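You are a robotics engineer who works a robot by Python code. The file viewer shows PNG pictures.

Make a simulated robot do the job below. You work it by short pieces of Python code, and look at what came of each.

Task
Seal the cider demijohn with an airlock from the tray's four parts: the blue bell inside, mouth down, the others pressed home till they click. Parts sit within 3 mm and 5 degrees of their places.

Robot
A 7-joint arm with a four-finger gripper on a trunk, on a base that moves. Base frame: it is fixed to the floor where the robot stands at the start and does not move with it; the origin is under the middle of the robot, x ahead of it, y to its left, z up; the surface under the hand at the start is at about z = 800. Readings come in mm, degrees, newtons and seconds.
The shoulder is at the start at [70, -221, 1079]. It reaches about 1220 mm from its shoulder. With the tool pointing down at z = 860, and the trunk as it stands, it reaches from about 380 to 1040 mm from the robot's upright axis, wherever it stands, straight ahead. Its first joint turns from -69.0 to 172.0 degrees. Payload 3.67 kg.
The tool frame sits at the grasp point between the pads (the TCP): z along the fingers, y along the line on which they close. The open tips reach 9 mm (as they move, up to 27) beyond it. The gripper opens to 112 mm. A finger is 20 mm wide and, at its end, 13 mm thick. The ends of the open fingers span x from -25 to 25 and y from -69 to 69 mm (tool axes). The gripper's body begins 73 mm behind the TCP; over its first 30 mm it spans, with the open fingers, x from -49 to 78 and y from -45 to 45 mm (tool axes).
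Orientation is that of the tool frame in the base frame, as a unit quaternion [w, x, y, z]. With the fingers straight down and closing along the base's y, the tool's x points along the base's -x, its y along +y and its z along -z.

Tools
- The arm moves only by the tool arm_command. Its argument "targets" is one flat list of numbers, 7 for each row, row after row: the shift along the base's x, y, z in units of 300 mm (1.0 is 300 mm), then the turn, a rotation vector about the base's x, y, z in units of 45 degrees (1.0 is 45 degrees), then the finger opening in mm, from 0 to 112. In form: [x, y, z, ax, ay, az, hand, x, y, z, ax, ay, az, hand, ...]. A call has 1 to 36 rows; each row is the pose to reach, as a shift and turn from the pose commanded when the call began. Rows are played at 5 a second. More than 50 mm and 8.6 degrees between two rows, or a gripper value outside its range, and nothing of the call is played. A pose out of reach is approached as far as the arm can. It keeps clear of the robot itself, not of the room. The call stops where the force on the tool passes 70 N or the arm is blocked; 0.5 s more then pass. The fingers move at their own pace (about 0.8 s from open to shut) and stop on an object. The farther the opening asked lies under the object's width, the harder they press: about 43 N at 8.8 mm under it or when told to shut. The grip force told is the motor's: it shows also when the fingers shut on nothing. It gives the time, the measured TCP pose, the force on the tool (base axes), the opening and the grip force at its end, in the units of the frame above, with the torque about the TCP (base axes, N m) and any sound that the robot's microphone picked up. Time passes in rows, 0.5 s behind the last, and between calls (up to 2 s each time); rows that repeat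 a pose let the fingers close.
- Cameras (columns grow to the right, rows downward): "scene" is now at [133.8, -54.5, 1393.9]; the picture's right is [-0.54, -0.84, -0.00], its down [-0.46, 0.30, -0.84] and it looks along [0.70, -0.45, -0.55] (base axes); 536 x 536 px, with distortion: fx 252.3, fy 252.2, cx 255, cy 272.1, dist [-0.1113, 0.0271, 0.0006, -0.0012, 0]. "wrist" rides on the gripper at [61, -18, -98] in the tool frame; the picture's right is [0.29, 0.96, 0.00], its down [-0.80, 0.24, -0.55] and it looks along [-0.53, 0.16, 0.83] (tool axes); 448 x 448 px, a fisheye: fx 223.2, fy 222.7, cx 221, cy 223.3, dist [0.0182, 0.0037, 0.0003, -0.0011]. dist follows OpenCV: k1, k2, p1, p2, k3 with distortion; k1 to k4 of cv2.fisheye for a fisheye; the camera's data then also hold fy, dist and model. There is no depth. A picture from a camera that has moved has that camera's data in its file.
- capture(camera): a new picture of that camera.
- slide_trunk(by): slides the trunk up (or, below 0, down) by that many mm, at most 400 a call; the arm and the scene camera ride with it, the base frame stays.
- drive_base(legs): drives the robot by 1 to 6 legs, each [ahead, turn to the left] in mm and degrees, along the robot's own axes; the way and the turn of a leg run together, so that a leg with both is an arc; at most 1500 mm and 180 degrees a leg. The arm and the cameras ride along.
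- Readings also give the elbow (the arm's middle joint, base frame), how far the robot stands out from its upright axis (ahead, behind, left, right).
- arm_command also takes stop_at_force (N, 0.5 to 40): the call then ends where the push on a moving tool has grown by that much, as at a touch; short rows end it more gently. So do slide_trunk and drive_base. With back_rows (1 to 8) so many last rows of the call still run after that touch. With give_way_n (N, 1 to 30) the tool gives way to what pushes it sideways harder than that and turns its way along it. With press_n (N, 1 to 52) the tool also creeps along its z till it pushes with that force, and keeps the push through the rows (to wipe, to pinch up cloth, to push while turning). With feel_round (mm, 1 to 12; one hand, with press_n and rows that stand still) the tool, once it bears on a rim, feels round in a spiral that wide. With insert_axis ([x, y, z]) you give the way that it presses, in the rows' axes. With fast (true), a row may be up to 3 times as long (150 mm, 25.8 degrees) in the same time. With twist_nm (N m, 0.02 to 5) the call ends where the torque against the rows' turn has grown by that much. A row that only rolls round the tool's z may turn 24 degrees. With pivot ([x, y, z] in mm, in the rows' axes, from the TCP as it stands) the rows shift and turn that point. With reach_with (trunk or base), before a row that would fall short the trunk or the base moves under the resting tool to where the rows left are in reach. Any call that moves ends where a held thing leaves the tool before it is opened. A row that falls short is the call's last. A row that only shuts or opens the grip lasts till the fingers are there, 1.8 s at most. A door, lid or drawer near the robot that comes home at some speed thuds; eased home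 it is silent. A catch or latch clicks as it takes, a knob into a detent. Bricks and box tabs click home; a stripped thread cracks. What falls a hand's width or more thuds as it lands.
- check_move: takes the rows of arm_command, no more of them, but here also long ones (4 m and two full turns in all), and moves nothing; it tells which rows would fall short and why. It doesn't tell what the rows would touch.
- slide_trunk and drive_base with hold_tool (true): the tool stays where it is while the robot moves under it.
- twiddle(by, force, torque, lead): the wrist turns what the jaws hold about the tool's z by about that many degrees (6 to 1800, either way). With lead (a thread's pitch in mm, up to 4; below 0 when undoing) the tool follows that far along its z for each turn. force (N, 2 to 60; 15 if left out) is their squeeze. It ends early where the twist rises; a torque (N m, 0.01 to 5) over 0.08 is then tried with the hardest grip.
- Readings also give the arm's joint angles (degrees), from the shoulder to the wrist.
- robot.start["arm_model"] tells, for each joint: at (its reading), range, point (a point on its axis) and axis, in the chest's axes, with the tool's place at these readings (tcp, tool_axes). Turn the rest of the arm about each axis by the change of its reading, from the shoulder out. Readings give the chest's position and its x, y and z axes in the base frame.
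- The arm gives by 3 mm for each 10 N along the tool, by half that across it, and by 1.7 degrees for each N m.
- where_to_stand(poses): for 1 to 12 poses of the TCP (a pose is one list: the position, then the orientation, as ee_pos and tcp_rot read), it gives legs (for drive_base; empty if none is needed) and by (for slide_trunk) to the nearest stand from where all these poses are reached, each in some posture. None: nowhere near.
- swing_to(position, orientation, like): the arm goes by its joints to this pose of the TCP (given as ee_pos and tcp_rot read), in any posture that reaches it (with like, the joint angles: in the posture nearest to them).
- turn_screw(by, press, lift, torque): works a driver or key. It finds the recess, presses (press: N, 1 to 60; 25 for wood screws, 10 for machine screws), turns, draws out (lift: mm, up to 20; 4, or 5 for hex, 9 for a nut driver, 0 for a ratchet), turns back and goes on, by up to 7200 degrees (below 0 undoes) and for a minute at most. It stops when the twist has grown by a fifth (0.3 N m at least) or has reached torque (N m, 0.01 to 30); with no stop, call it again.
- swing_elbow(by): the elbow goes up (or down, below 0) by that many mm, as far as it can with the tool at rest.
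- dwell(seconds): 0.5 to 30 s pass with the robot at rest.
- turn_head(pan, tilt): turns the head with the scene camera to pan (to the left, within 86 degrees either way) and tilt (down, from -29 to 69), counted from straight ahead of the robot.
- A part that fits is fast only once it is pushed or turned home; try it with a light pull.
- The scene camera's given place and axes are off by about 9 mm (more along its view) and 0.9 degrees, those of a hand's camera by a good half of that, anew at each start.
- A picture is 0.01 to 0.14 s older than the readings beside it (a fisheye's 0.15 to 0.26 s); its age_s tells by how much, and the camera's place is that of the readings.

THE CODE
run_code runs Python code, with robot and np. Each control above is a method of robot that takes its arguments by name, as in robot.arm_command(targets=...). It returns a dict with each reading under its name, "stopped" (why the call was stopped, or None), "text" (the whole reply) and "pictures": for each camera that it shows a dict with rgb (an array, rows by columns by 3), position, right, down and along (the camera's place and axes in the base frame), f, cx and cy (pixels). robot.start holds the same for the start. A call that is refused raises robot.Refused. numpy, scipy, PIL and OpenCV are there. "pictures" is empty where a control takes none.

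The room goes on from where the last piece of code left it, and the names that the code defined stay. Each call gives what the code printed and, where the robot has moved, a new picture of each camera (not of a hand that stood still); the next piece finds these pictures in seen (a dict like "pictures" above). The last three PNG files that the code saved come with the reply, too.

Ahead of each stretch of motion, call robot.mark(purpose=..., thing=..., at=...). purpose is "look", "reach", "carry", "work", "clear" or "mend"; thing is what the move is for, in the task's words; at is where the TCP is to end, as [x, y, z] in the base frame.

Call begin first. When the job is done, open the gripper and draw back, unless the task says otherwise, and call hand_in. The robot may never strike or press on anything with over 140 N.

Request:
begin()

```text
The code runs in /workdir/runs/start0.
t: 0.0
ee_pos: [609.4, -275.4, 1167.8]
tcp_rot: [0.001, -0.001, 1.0, 0.0]
wrist_force: [-0.5, 0.1, -0.3]
torque: [0.01, 0.0, 0.05]
opening: 112.1
grip_force: 0.0
joint angles: [169.6, -13.5, -17.2, 111.5, 17.8, -63.4, -23.3]
elbow: [197.3, -110.4, 1573.7]
trunk travel left (down, up): [-527.0, 313.0]
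robot x, y, heading: [-2.0, -0.8, -0.1]
stands out: [673.0, 280.0, 300.0, 354.0]
chest position: [-0.9, -0.9, 1079.2]
chest axes: [[1.0, 0.0, -0.0001], [0.0, 1.0, 0.0002], [0.0001, -0.0002, 1.0]]
head pan, tilt: [-32.9, 33.2]
at 0 s; pictures: scene, wrist
```

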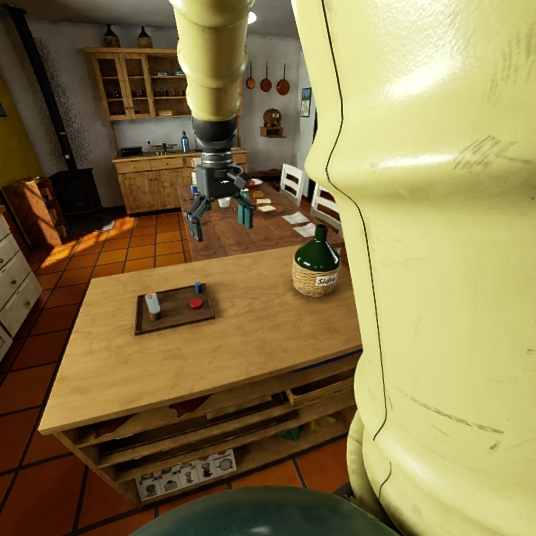

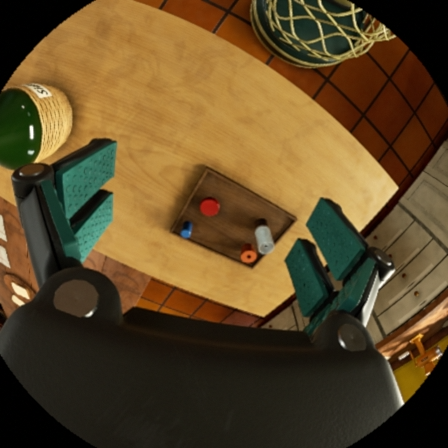

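```python
from PIL import Image
import cv2
print(robot.start.keys())
for k,v in robot.start.items():
    if k!='pictures': print(k,v)
for c,p in robot.start['pictures'].items():
    print(c,{k:v for k,v in p.items() if k!='rgb'})
def crop(p,box,name,s=6):
    im=Image.fromarray(p['rgb']).crop(box)
    im.resize((im.width*s,im.height*s),Image.BICUBIC).save(name)
S0=robot.start['pictures']['scene'];W0=robot.start['pictures']['wrist']
crop(S0,(120,265,230,345),'a.png',9)
crop(W0,(160,155,310,280),'b.png',7)
crop(S0,(125,435,250,515),'c.png',8)
```

```text
dict_keys(['stopped', 'text', 't', 'ee_pos', 'tcp_rot', 'wrist_force', 'torque', 'opening', 'grip_force', 'joint angles', 'elbow', 'trunk travel left (down, up)', 'robot x, y, heading', 'stands out', 'chest position', 'chest axes', 'head pan, tilt', 'pictures', 'arm_model'])
stopped None
text t: 0.0
ee_pos: [609.4, -275.4, 1167.8]
tcp_rot: [0.001, -0.001, 1.0, 0.0]
wrist_force: [-0.5, 0.1, -0.3]
torque: [0.01, 0.0, 0.05]
opening: 112.1
grip_force: 0.0
joint angles: [169.6, -13.5, -17.2, 111.5, 17.8, -63.4, -23.3]
elbow: [197.3, -110.4, 1573.7]
trunk travel left (down, up): [-527.0, 313.0]
robot x, y, heading: [-2.0, -0.8, -0.1]
stands out: [673.0, 280.0, 300.0, 354.0]
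chest position: [-0.9, -0.9, 1079.2]
chest axes: [[1.0, 0.0, -0.0001], [0.0, 1.0, 0.0002], [0.0001, -0.0002, 1.0]]
head pan, tilt: [-32.9, 33.2]
t 0.0
ee_pos [609.4, -275.4, 1167.8]
tcp_rot [0.001, -0.001, 1.0, 0.0]
wrist_force [-0.5, 0.1, -0.3]
torque [0.01, 0.0, 0.05]
opening 112.1
grip_force 0.0
joint angles [169.6, -13.5, -17.2, 111.5, 17.8, -63.4, -23.3]
elbow [197.3, -110.4, 1573.7]
trunk travel left (down, up) [-527.0, 313.0]
robot x, y, heading [-2.0, -0.8, -0.1]
stands out [673.0, 280.0, 300.0, 354.0]
chest position [-0.9, -0.9, 1079.2]
chest axes [[1.0, 0.0, -0.0001], [0.0, 1.0, 0.0002], [0.0001, -0.0002, 1.0]]
head pan, tilt [-32.9, 33.2]
arm_model {'at': [169.6, -13.53, -17.21, 111.46, 17.78, -63.44, -23.26], 'range': [[-66.0, 170.0], [-23.0, 147.0], [-147.0, 147.0], [2.0, 144.0], [-164.0, 164.0], [-115.0, 115.0], [-172.0, 172.0]], 'point': [[69.9, -135.9, 0.1], [69.9, -221.2, 0.1], [97.2, -184.7, 149.3], [195.9, -110.0, 493.6], [340.8, -160.2, 456.1], [609.1, -275.5, 310.2], [609.1, -275.6, 255.2]], 'axis': [[0.0, -1.0, 0.0002], [0.9836, 0.0, -0.1805], [0.1755, 0.2342, 0.9562], [0.2508, 0.9286, -0.2734], [0.8218, -0.3535, -0.4469], [-0.395, -0.9187, 0.0002], [0.0002, -0.0003, -1.0]], 'slides': [False, False, False, False, False, False, False], 'tcp': [609.1, -275.6, 88.7], 'tool_axes': [[-1.0, 0.0001, -0.0002], [0.0001, 1.0, -0.0003], [0.0002, -0.0003, -1.0]]}
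scene {'position': array([ 133.8,  -54.5, 1393.9]), 'right': array([-5.435e-01, -8.394e-01, -1.000e-04]), 'down': array([-0.4595,  0.2977, -0.8368]), 'along': array([ 0.7025, -0.4547, -0.5475]), 'f': 252.3, 'cx': 255.0, 'cy': 272.1, 'fy': 252.2, 'dist': array([-0.1113,  0.0271,  0.0006, -0.0012,  0.    ]), 'model': 'radial', 'age_s': 0.048}
wrist {'position': array([ 548.2, -294.9, 1266.4]), 'right': array([-2.903e-01,  9.569e-01,  4.000e-04]), 'down': array([0.795 , 0.241 , 0.5568]), 'along': array([ 0.5327,  0.1619, -0.8307]), 'f': 223.2, 'cx': 221.0, 'cy': 223.3, 'fy': 222.7, 'dist': array([ 0.0182,  0.0037,  0.0003, -0.0011]), 'model': 'fisheye', 'age_s': 0.205}
at 0 s; pictures: a.png, b.png, c.png
```

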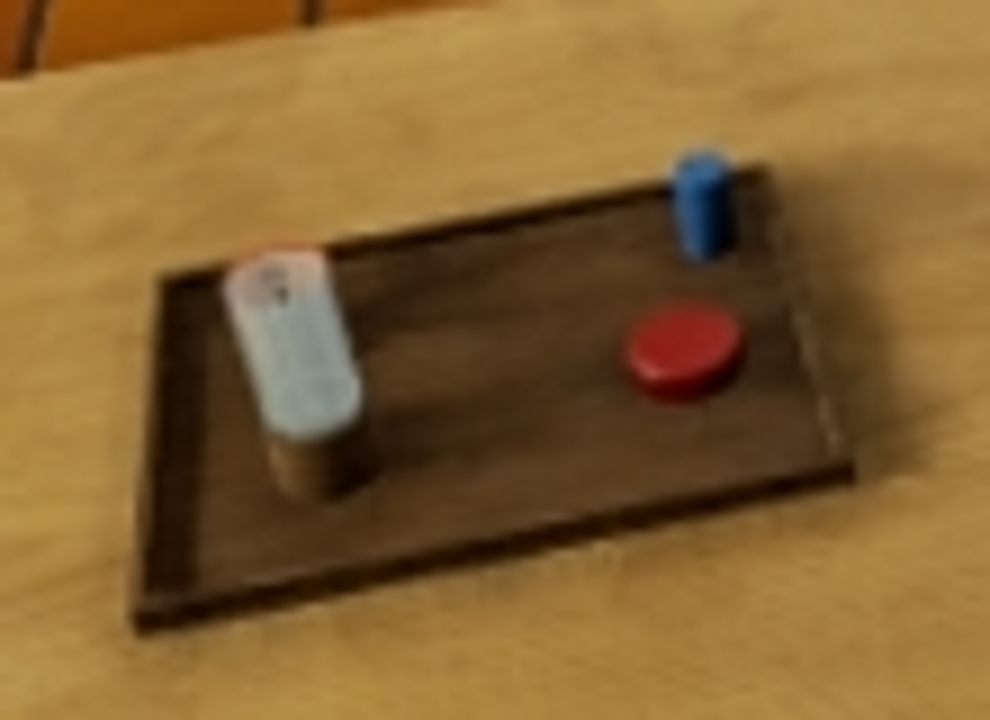

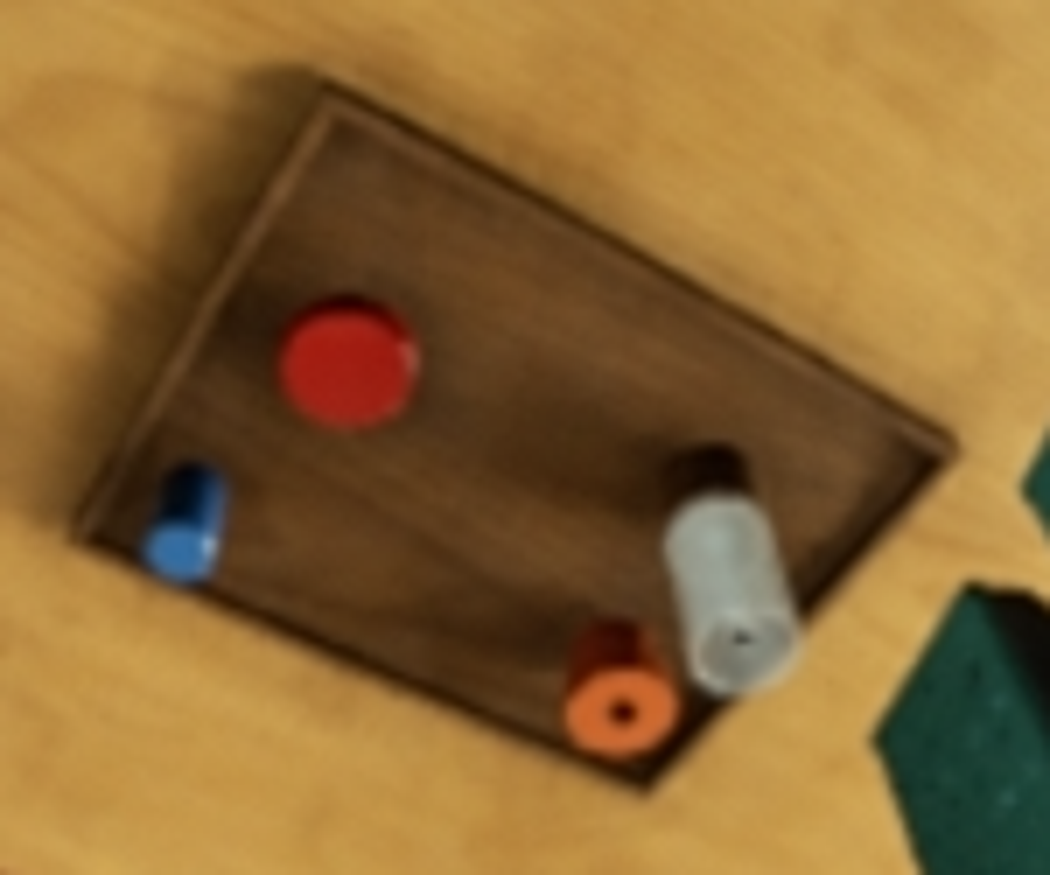

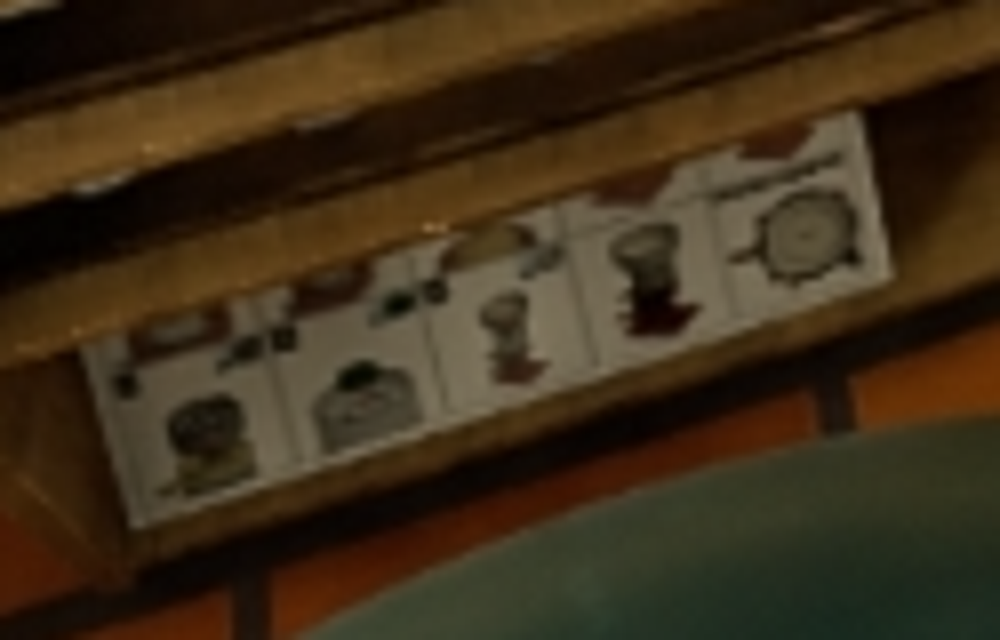

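```python
from scipy.spatial.transform import Rotation as Rot
from scipy.optimize import least_squares
np.set_printoptions(precision=2,suppress=True)
def Km(p): return np.array([[p['f'],0,p['cx']],[0,p['fy'],p['cy']],[0,0,1.]])
def Rm(p):
    R=np.array([p['right'],p['down'],p['along']]).T
    u,s,v=np.linalg.svd(R);return u@v
def ray(p,uv):
    pt=np.array(uv,float).reshape(-1,1,2)
    if p['model']=='fisheye': n=cv2.fisheye.undistortPoints(pt,Km(p),np.array(p['dist'],float))
    else: n=cv2.undistortPointsIter(pt,Km(p),np.array(p['dist'],float),None,None,(3,100,1e-9))
    n=n.reshape(-1,2); d=np.c_[n,np.ones(len(n))]@Rm(p).T
    d/=np.linalg.norm(d,axis=1)[:,None]
    return d[0] if np.ndim(uv)==1 else d
def proj(p,X):
    Xc=((np.array(X,float).reshape(-1,3)-p['position'])@Rm(p)).reshape(-1,1,3)
    if p['model']=='fisheye': uv,_=cv2.fisheye.projectPoints(Xc,np.zeros(3),np.zeros(3),Km(p),np.array(p['dist'],float))
    else: uv,_=cv2.projectPoints(Xc,np.zeros(3),np.zeros(3),Km(p),np.array(p['dist'],float))
    uv=uv.reshape(-1,2)
    return uv[0] if np.ndim(X)==1 else uv
def onz(p,uv,z):
    d=ray(p,uv); return p['position']+d*((z-p['position'][2])/d[...,2])[...,None]
def tri(obs):
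    A=np.zeros((3,3));b=np.zeros(3)
    for p,uv in obs:
        d=ray(p,uv);M=np.eye(3)-np.outer(d,d);A+=M;b+=M@p['position']
    X=np.linalg.solve(A,b)
    return X,[round(float(np.linalg.norm(np.cross(X-p['position'],ray(p,uv)))),1) for p,uv in obs]
def cs(x,y,box,s): return (box[0]+(x+.5)/s-.5, box[1]+(y+.5)/s-.5)
a=lambda x,y:cs(x,y,(120,265),9); b=lambda x,y:cs(x,y,(160,155),7)
for n,u,v in [('bell',a(702,168),b(180,552)),('cap',a(684,340),b(347,370)),('body',a(277,280),b(745,650)),('c1',a(853,462),b(325,88)),('c2',a(135,612),b(958,445)),('c3',a(160,275),b(648,797)),('c4',a(768,163),b(72,538))]:
    print(n,tri([(S0,u),(W0,v)]))
print('bung',onz(W0,b(622,711),840))
crop(S0,(280,215,355,305),'a.png',10)
crop(W0,(0,70,100,180),'b.png',8)
```

```text
bell (array([ 859.02, -282.56,  864.85]), [4.2, 4.2])
cap (array([ 792.66, -245.24,  839.45]), [4.6, 4.6])
body (array([ 812.94, -112.24,  909.7 ]), [4.8, 4.8])
c1 (array([ 707.03, -275.2 ,  830.35]), [5.3, 5.3])
c2 (array([765.84, -35.  , 830.71]), [6.3, 6.3])
c3 (array([950.38, -80.33, 833.25]), [4.7, 4.7])
c4 (array([ 885.03, -319.39,  837.68]), [4.2, 4.2])
bung [ 899.11 -114.17  840.  ]
at 0 s; pictures: a.png, b.png
```

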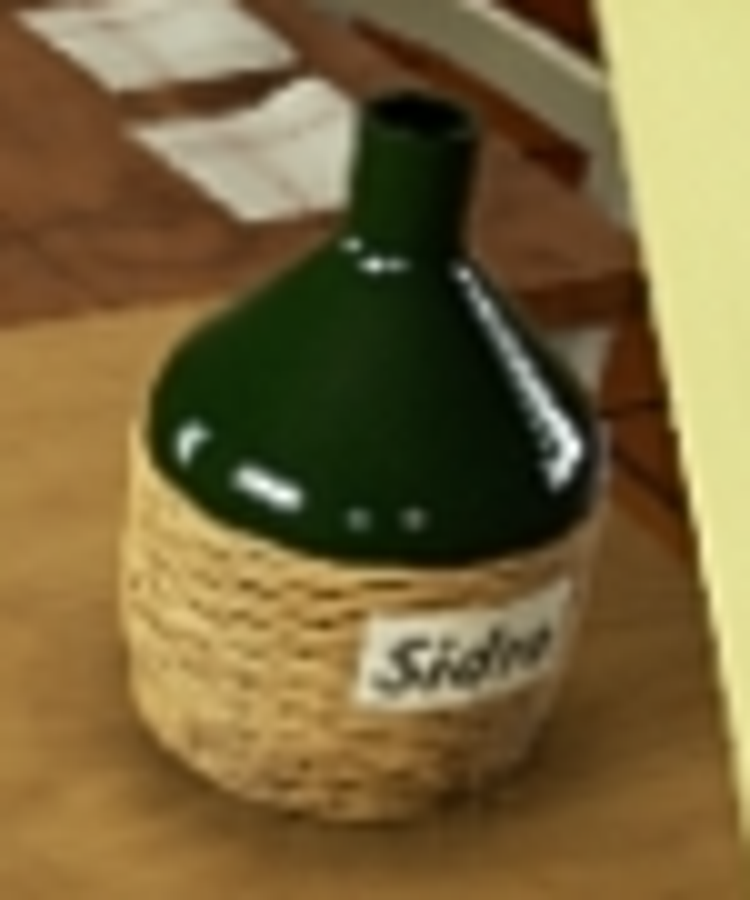

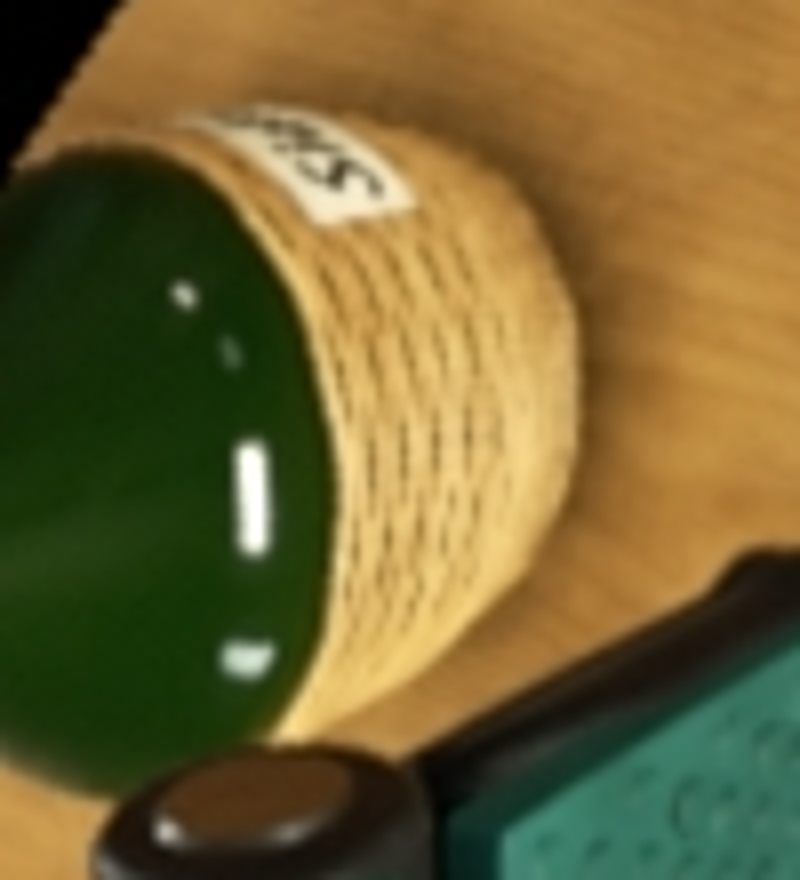

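```python
a=lambda x,y:cs(x,y,(280,215),10); b=lambda x,y:cs(x,y,(0,70),8)
print(tri([(S0,a(372,617)),(W0,b(320,225))]),tri([(S0,a(358,707)),(W0,b(415,205))]))
for z in (800,810,820): print(z,onz(S0,a(340,825),z), onz(W0,b(580,400),z))
for z in (1000,1020,1040,1060): print(z,onz(S0,a(420,115),z),np.linalg.norm(onz(S0,a(362,110),z)-onz(S0,a(478,120),z)))
print(robot.where_to_stand(poses=[[895,-115,850,0,0,1,0],[680,-700,1060,0,0,1,0],[680,-700,1260,0,0,1,0]]))
Image.fromarray(W0['rgb']).resize((1344,1344),Image.BICUBIC).save('a.png')
Image.fromarray(S0['rgb']).resize((1340,1340),Image.BICUBIC).save('b.png')
```

```text
(array([ 606.89, -609.84,  920.89]), [1.3, 1.3]) (array([ 606.65, -610.75,  883.63]), [2.0, 2.0])
800 [ 632.29 -639.45  800.  ] [ 671.84 -613.85  800.  ]
810 [ 623.9 -629.6  810. ] [ 669.19 -607.01  810.  ]
820 [ 615.5  -619.75  820.  ] [ 666.53 -600.18  820.  ]
1000 [ 777.85 -790.64 1000.  ] 46.30223703367389
1020 [ 745.15 -753.26 1020.  ] 43.95127298017434
1040 [ 712.45 -715.88 1040.  ] 41.600308926674856
1060 [ 679.75 -678.51 1060.  ] 39.249344873175225
{'stopped': None, 'text': 'legs: [[0.0, -45.0], [106.1, 0.0], [0.0, 45.0]]\nby: 0.0', 'legs': [[0.0, -45.0], [106.1, 0.0], [0.0, 45.0]], 'by': 0.0, 'pictures': {}}
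at 0 s; pictures: scene, wrist, a.png, b.png
```

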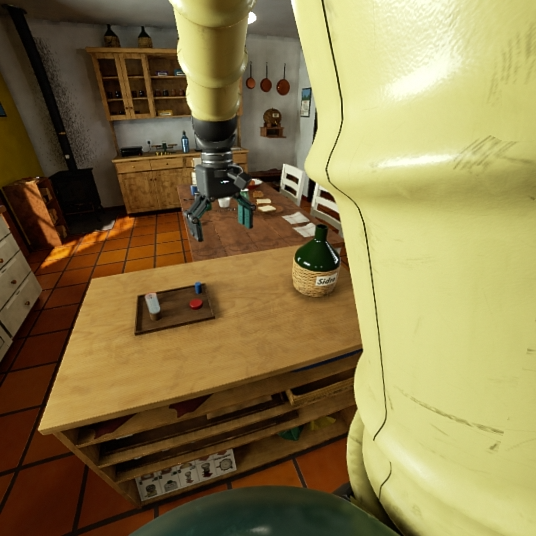

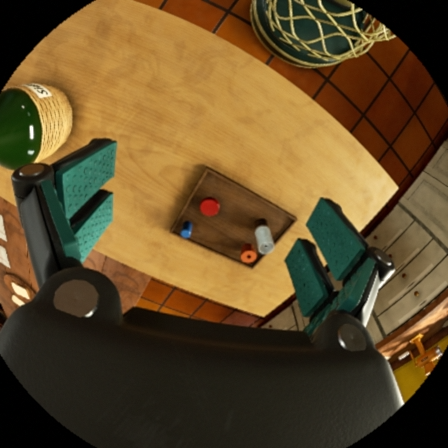

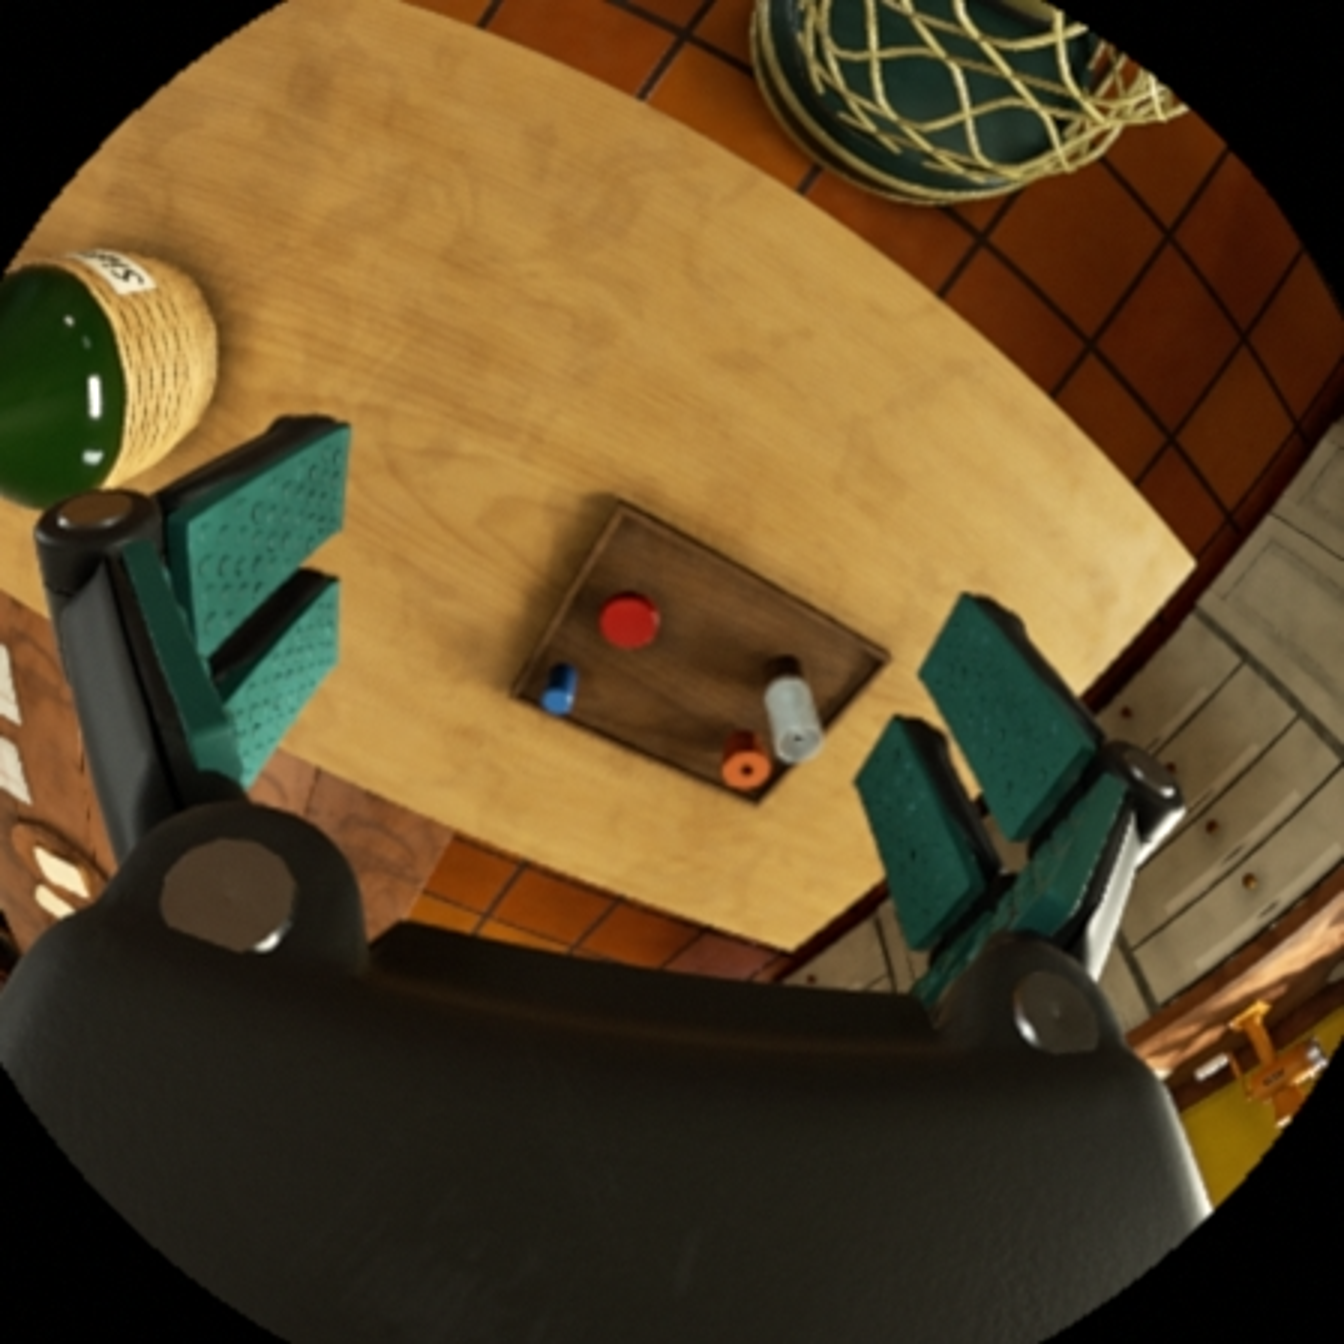

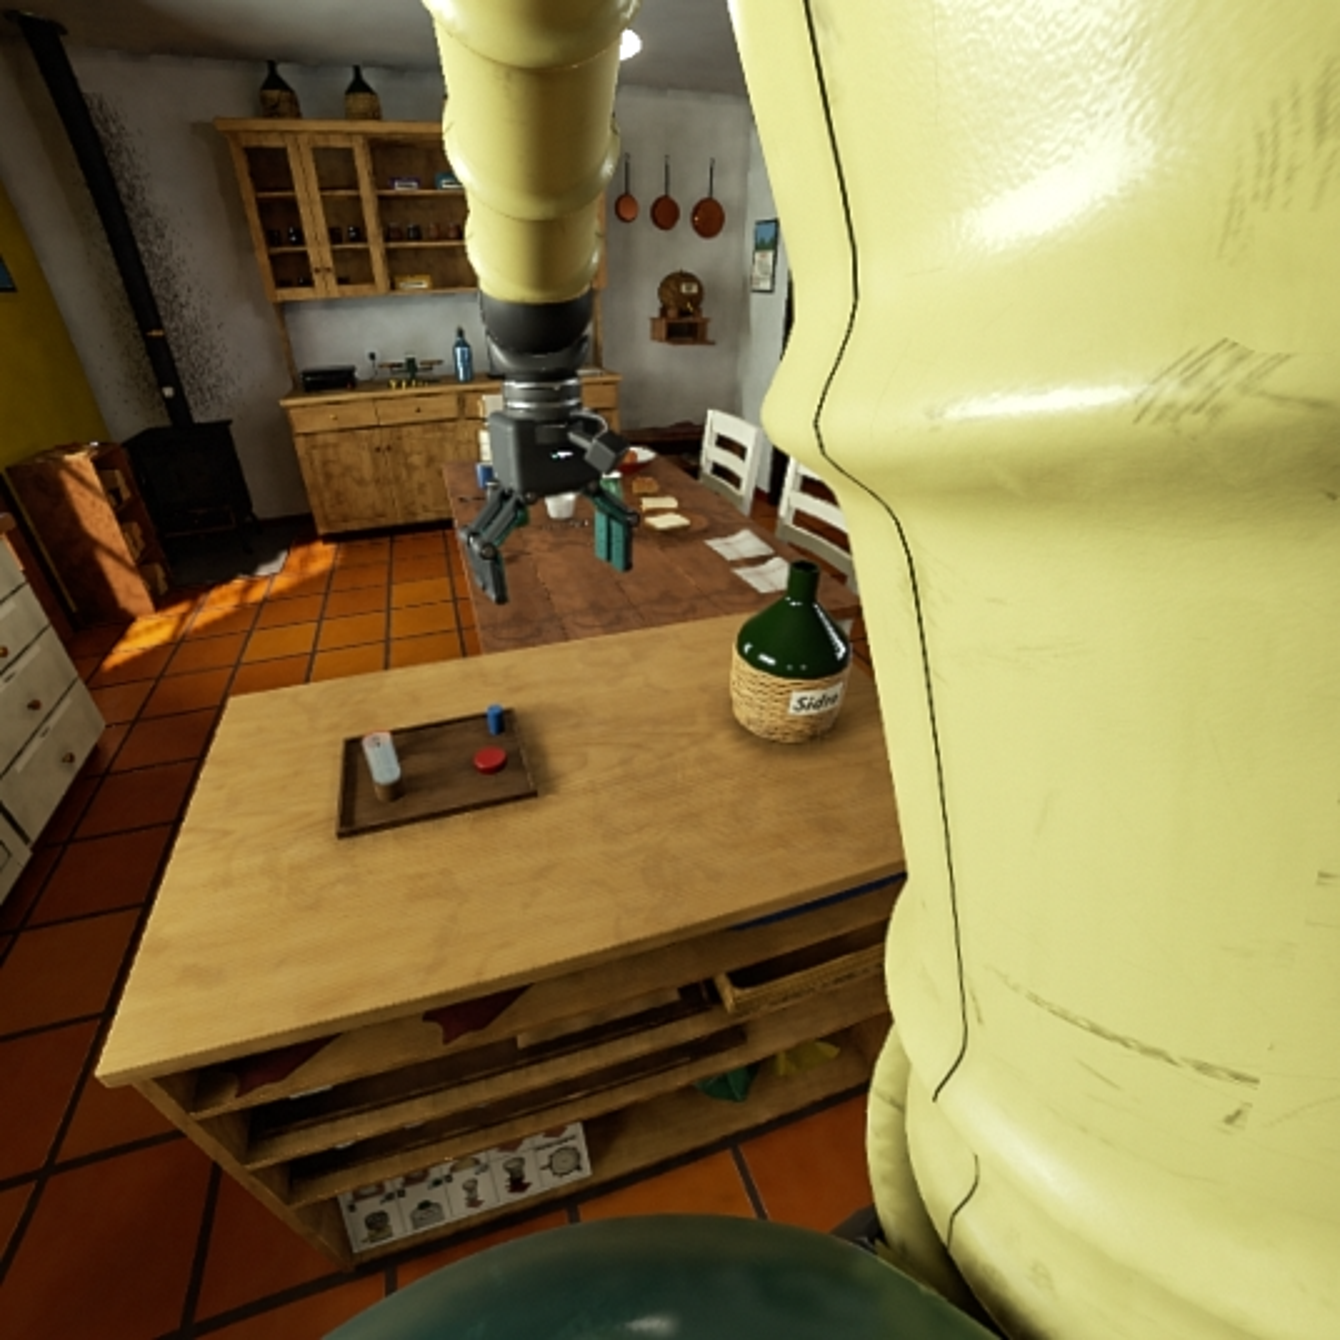

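```python
def q2R(q): return Rot.from_quat([q[1],q[2],q[3],q[0]])
RD=Rot.from_quat([0,1,0,0])
def Ry(yaw): return Rot.from_euler('z',yaw,degrees=True)*RD
def R2q(R):
    q=R.as_quat(); return [q[3],q[0],q[1],q[2]]
cmd={'p':np.array(robot.start['ee_pos'],float),'R':q2R(robot.start['tcp_rot']),'g':112.}
def row(p,R,g): return list((np.array(p)-cmd['p'])/300)+list((R*cmd['R'].inv()).as_rotvec(degrees=True)/45)+[g]
def chk(ws):
    t=[]
    for p,y in ws: t+=row(p,Ry(y),112)
    print(robot.check_move(targets=[float(x) for x in t])['text'])
chk([([895,-115,960],0),([895,-115,840],0),([895,-115,960],0),([800,-400,1140],-10),([680,-680,1140],-30),([680,-680,1060],-30),([680,-680,1260],-30)])
for P in ([895,-115,840],[680,-680,1060],[680,-680,1200],[680,-680,1260]):
    print(P,robot.where_to_stand(poses=[P+[0,0,1,0]])['text'])
```

```text
every row is in reach
[895, -115, 840] legs: [[75.0, 0.0]]
by: 0.0
[680, -680, 1060] legs: []
by: 0.0
[680, -680, 1200] legs: []
by: 100.0
[680, -680, 1260] legs: []
by: 200.0
at 0 s; pictures: scene, wrist
```

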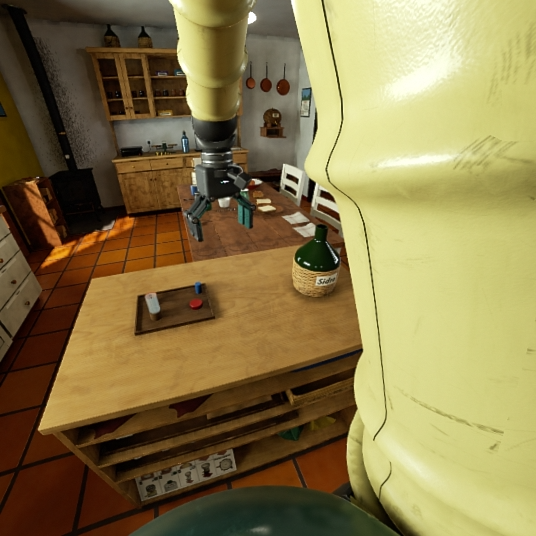

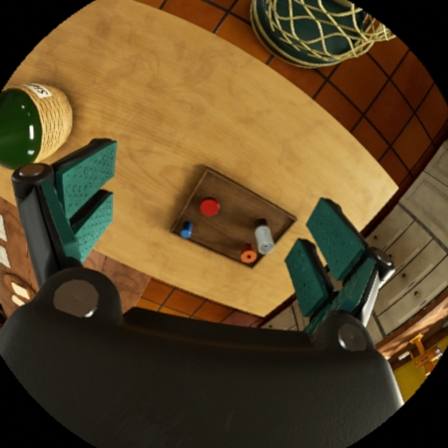

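```python
from scipy.interpolate import CubicSpline, PchipInterpolator
LOG=[dict(robot.start)]
def rec(r):
    LOG.append(r); print(len(LOG)-1, r['text']); return r
def path_rows(pts,R1=None,g1=None,v=40,gfrac=1.0,rfrac=1.0,blend=40,nmin=2):
    P=[cmd['p'].copy()]+[np.array(p,float) for p in pts]
    # polyline with rounded corners
    D=[P[0]]
    for i in range(1,len(P)-1):
        a_,b_,c_=P[i-1],P[i],P[i+1]
        la,lc=np.linalg.norm(b_-a_),np.linalg.norm(c_-b_)
        bl=blend[i-1] if np.ndim(blend) else blend
        s=b_+(a_-b_)/la*min(bl,la*(0.95 if i==1 else .5)); e=b_+(c_-b_)/lc*min(bl,lc*(0.95 if i==len(P)-2 else .5))
        for t in np.linspace(0,1,15): D.append((1-t)**2*s+2*t*(1-t)*b_+t*t*e)
    D.append(P[-1]); D=np.array(D)
    L=np.r_[0,np.cumsum(np.linalg.norm(np.diff(D,axis=0),axis=1))]
    R1=cmd['R'] if R1 is None else R1; g1=cmd['g'] if g1 is None else g1
    rv=(R1*cmd['R'].inv()).as_rotvec(degrees=True)
    n=max(nmin,int(np.ceil(max(L[-1]/v,np.linalg.norm(rv)/7.5/rfrac)))+2)
    w=np.minimum(1,np.minimum(np.arange(1,n+1),np.arange(n,0,-1))/3.); s=np.cumsum(w)/w.sum()
    rows=[]
    for u in s:
        p=np.array([np.interp(u*L[-1],L,D[:,k]) for k in range(3)])
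        R=Rot.from_rotvec(rv*min(1,u/rfrac),degrees=True)*cmd['R']
        rows.append((p,R,cmd['g']+(g1-cmd['g'])*min(1,u/gfrac)))
    return rows
def play(rows,**kw):
    t=[]
    for p,R,g in rows: t+=row(p,R,g)
    r=robot.arm_command(targets=[float(x) for x in t],**kw)
    cmd['p'],cmd['R'],cmd['g']=np.array(rows[-1][0],float),rows[-1][1],rows[-1][2]
    if r['stopped'] or 'press_n' in kw or 'give_way_n' in kw:
        cmd['p']=np.array(r['ee_pos'],float); print('cmd reset to measured')
    return rec(r)
def go(pts,R1=None,g1=None,v=40,gfrac=1.,rfrac=1.,blend=40,**kw):
    return play(path_rows(pts,R1,g1,v,gfrac,rfrac,blend),**kw)
robot.mark(purpose='reach',thing='orange bung',at=[890,-115,850])
r=go([[800,-170,1010]],Ry(22),90)
```

```text
1 t: 2.3
ee_pos: [800.7, -170.3, 1009.1]
tcp_rot: [0.001, -0.189, 0.982, 0.0]
wrist_force: [0.1, 0.2, 0.6]
torque: [0.03, 0.01, 0.0]
opening: 90.1
grip_force: 0.0
joint angles: [145.3, -12.2, -7.1, 92.0, 17.2, -55.1, -30.7]
elbow: [389.4, -113.7, 1477.8]
joints allow a turn about the tool's z of: [10.0, -190.0]
trunk travel left (down, up): [-527.0, 313.0]
robot x, y, heading: [-2.0, -0.8, -0.1]
stands out: [859.0, 280.0, 300.0, 302.0]
chest position: [-1.2, -1.1, 1078.7]
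chest axes: [[1.0, 0.0, 0.0002], [0.0, 1.0, 0.0005], [-0.0002, -0.0005, 1.0]]
head pan, tilt: [-32.9, 33.2]
at 2 s; pictures: scene, wrist
```

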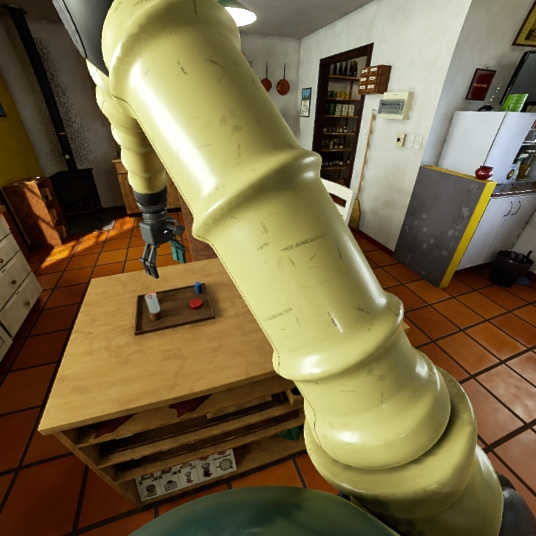

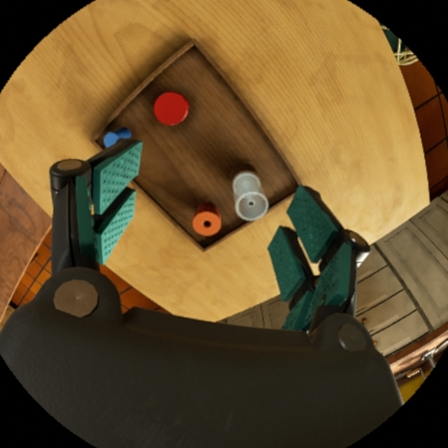

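```python
W1=seen['wrist'];S1=seen['scene']
print({k:v for k,v in W1.items() if k!='rgb'})
for y in (-60,-30,0,30,45,60,90):
    print(y,end=' ');chk([([890,-115,930],y)])
crop(W1,(180,155,285,255),'a.png',10)
crop(W1,(90,80,200,160),'b.png',10)
```

```text
{'position': array([ 750.2, -210.7, 1107.6]), 'right': array([-0.62,  0.78,  0.  ]), 'down': array([0.65, 0.52, 0.55]), 'along': array([ 0.43,  0.35, -0.83]), 'f': 223.2, 'cx': 221.0, 'cy': 223.3, 'fy': 222.7, 'dist': array([ 0.02,  0.  ,  0.  , -0.  ]), 'model': 'fisheye', 'age_s': 0.208}
-60 every row is in reach
-30 every row is in reach
0 every row is in reach
30 every row is in reach
45 every row is in reach
60 every row is in reach
90 every row is in reach
at 2 s; pictures: scene, wrist, a.png, b.png
```

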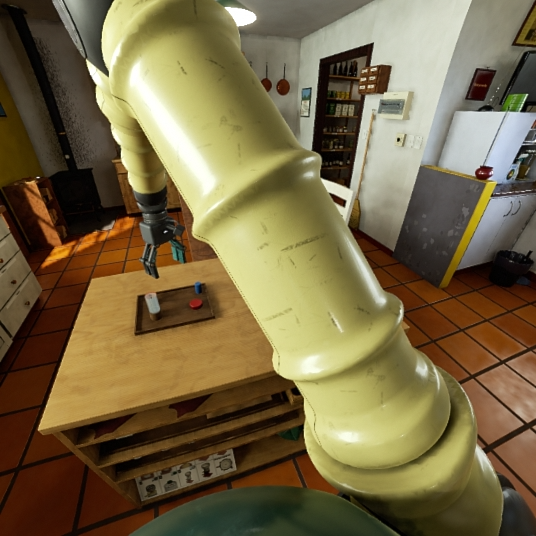

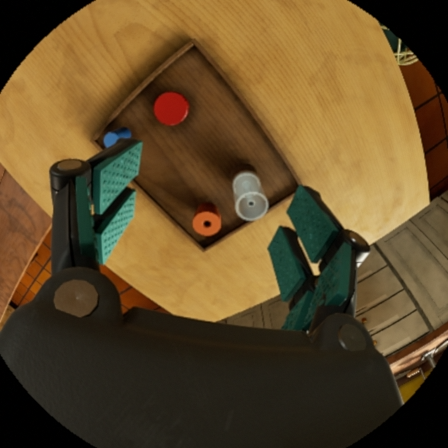

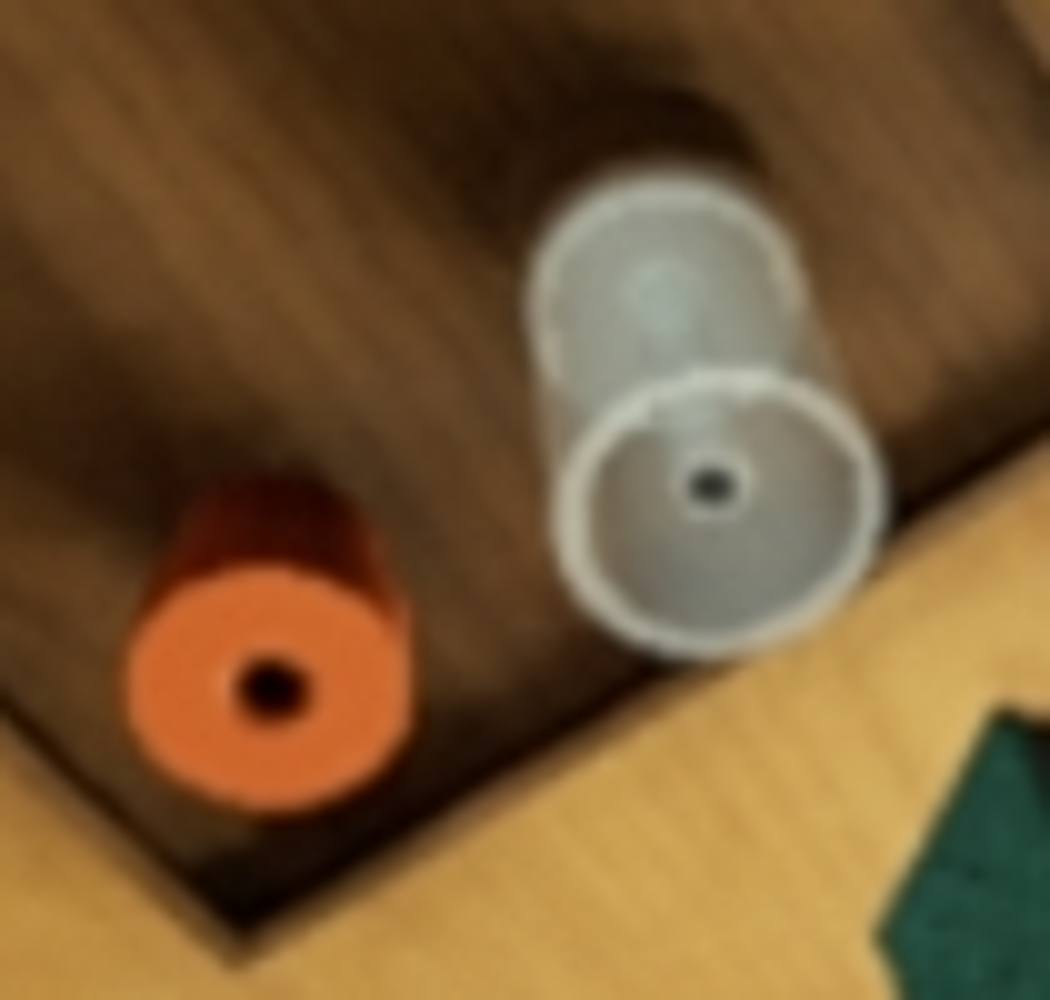

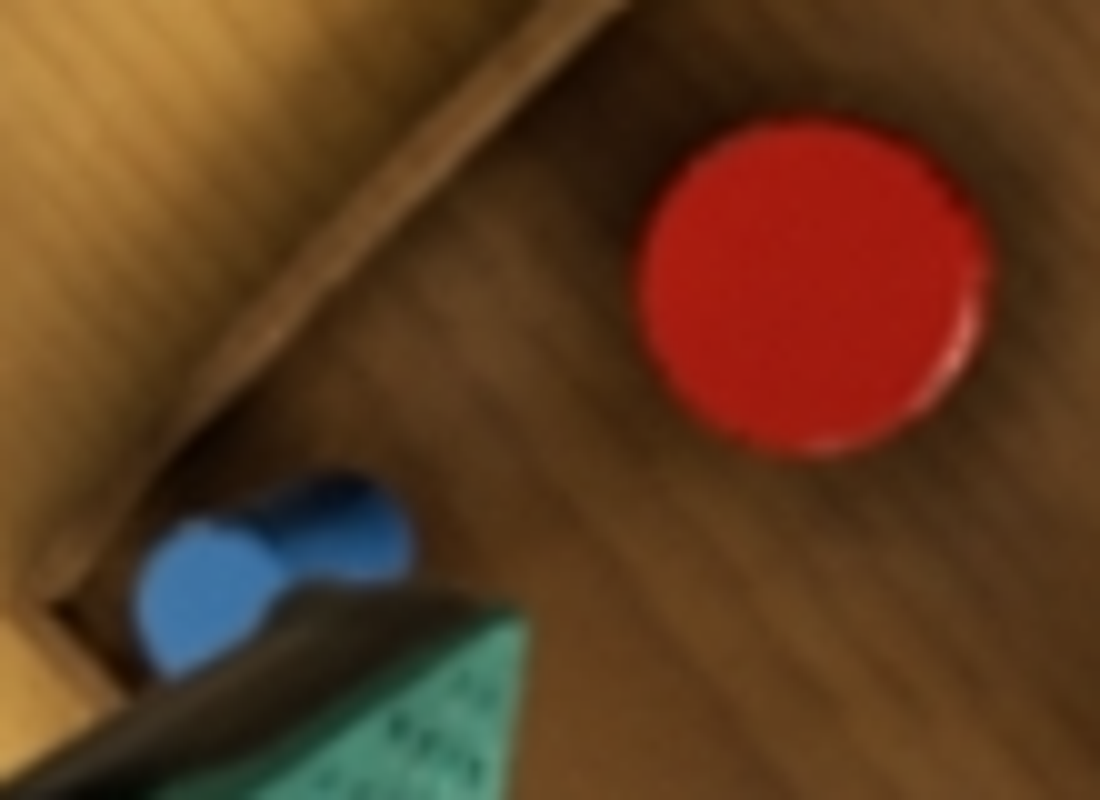

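```python
w0=lambda x,y:cs(x,y,(160,155),7); a=lambda x,y:cs(x,y,(180,155),10); b=lambda x,y:cs(x,y,(90,80),10)
for n,u,v,e in [('bung',w0(622,711),a(271,688),(a(125,688),a(414,688))),('body',w0(745,650),a(720,513),(a(552,513),a(888,513))),('tube',w0(742,638),a(711,485),(a(670,485),a(752,485))),('cap',w0(347,370),b(814,288),(b(636,288),b(992,288))),('bell',w0(180,552),b(212,600),(b(135,600),b(288,600)))]:
    X,res=tri([(W0,u),(W1,v)]);print(n,X,res,np.linalg.norm(onz(W1,e[0],X[2])-onz(W1,e[1],X[2])))
```

```text
bung [ 910.3  -109.72  826.56] [1.2, 1.2] 43.978558474413475
body [ 825.46 -105.39  885.83] [0.7, 0.7] 38.93746025291656
tube [ 825.38 -105.69  879.82] [0.9, 0.9] 9.661929508231344
cap [ 804.47 -247.14  813.76] [1.2, 1.2] 46.69252056449327
bell [ 871.41 -286.5   846.8 ] [2.2, 2.2] 21.887262319346913
at 2 s; pictures: none, as the robot has not moved
```

```python
robot.mark(purpose='reach',thing='orange bung',at=[908,-110,835])
r=go([[895,-117,965],[908,-110,915]],Ry(45),76,blend=60)
```

```text
2 t: 4.3
ee_pos: [908.1, -112.1, 914.8]
tcp_rot: [-0.002, -0.382, 0.924, -0.001]
wrist_force: [0.0, 0.3, 0.5]
torque: [0.0, -0.03, 0.01]
opening: 75.9
grip_force: 0.0
joint angles: [129.1, -11.1, -2.7, 73.1, 10.7, -56.4, -44.0]
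elbow: [490.0, -123.0, 1376.3]
joints allow a turn about the tool's z of: [50.0, -160.0]
trunk travel left (down, up): [-527.0, 313.0]
robot x, y, heading: [-2.0, -0.8, -0.1]
stands out: [965.0, 280.0, 300.0, 300.0]
chest position: [-0.9, -0.8, 1078.8]
chest axes: [[1.0, 0.0001, -0.0001], [-0.0001, 1.0, 0.0002], [0.0001, -0.0002, 1.0]]
head pan, tilt: [-32.9, 33.2]
at 4 s; pictures: scene, wrist
```

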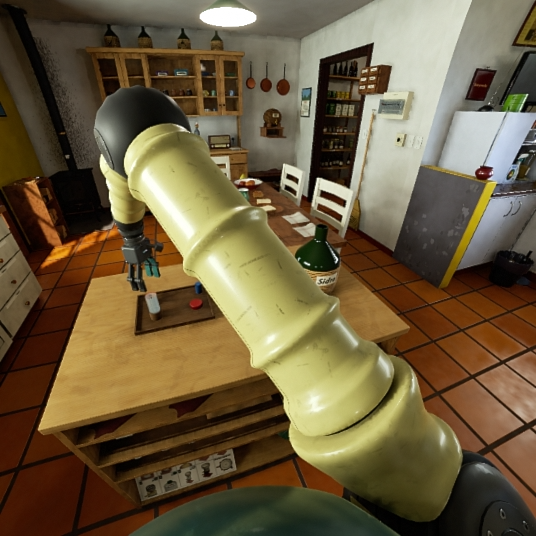

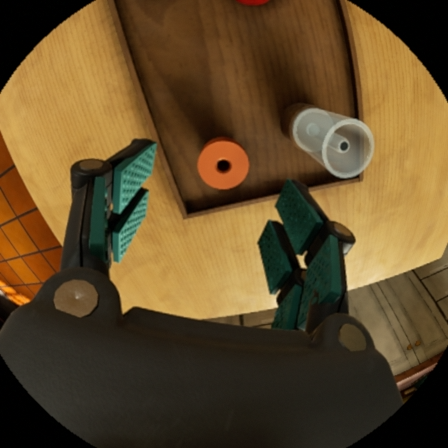

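```python
W2=seen['wrist'];S2=seen['scene']
c=robot.capture(camera='wrist'); print(c.keys(),c['text'])
np.set_printoptions(precision=4,suppress=True)
for p in (LOG[1]['pictures']['wrist'],W1,LOG[2]['pictures']['wrist'],W2,c['pictures']['wrist']):
    print(p['position'],p['right'],p['along'],p['age_s'])
for i in range(3):
    L=LOG[i];p=L['pictures']['wrist'];R=q2R(L['tcp_rot'])
    print(R.inv().apply(p['position']-L['ee_pos']),(R.inv()*Rot.from_matrix(Rm(p))).as_rotvec(degrees=True))
crop(W2,(180,85,390,205),'a.png',6)
crop(W2,(60,120,370,340),'b.png',4)
```

```text
dict_keys(['stopped', 'text', 'taken', 'pictures']) taken
Traceback (most recent call last):
  File "code9", line 5, in <module>
    for p in (LOG[1]['pictures']['wrist'],W1,LOG[2]['pictures']['wrist'],W2,c['pictures']['wrist']):
              ~~~~~~~~~~~~~~~~~~^^^^^^^^^
KeyError: 'wrist'
at 4 s; pictures: none, as the robot has not moved
```

```python
print(c['taken'])
for p in (W0,W1,W2,c['pictures']['wrist']):
    print(p['position'],p['right'],p['along'],p['age_s'])
for L,p in zip(LOG,(W0,W1,W2)):
    R=q2R(L['tcp_rot'])
    print(R.inv().apply(p['position']-L['ee_pos']),(R.inv()*Rot.from_matrix(Rm(p))).as_rotvec(degrees=True))
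crop(W2,(180,85,390,205),'a.png',6)
crop(W2,(60,120,370,340),'b.png',4)
```

```text
[ 548.2 -294.9 1266.4] [-0.2903  0.9569  0.0004] [ 0.5327  0.1619 -0.8307] 0.205
[ 750.2 -210.7 1107.6] [-0.622   0.783   0.0006] [ 0.4342  0.3455 -0.8319] 0.208
[ 876.6 -167.3 1012.3] [-0.881   0.4731  0.0016] [ 0.2583  0.4835 -0.8364] 0.227
[ 876.6 -167.3 1012.3] [-0.881   0.4731  0.0016] [ 0.2583  0.4835 -0.8364] 0.227
[ 61.0416 -19.3778 -98.7222] [-28.9858 -21.4717  71.0073]
[ 61.6944 -18.8066 -98.6143] [-28.8935 -21.395   71.1199]
[ 61.7177 -16.8727 -97.2202] [-28.7851 -21.3221  70.9553]
at 4 s; pictures: a.png, b.png
```

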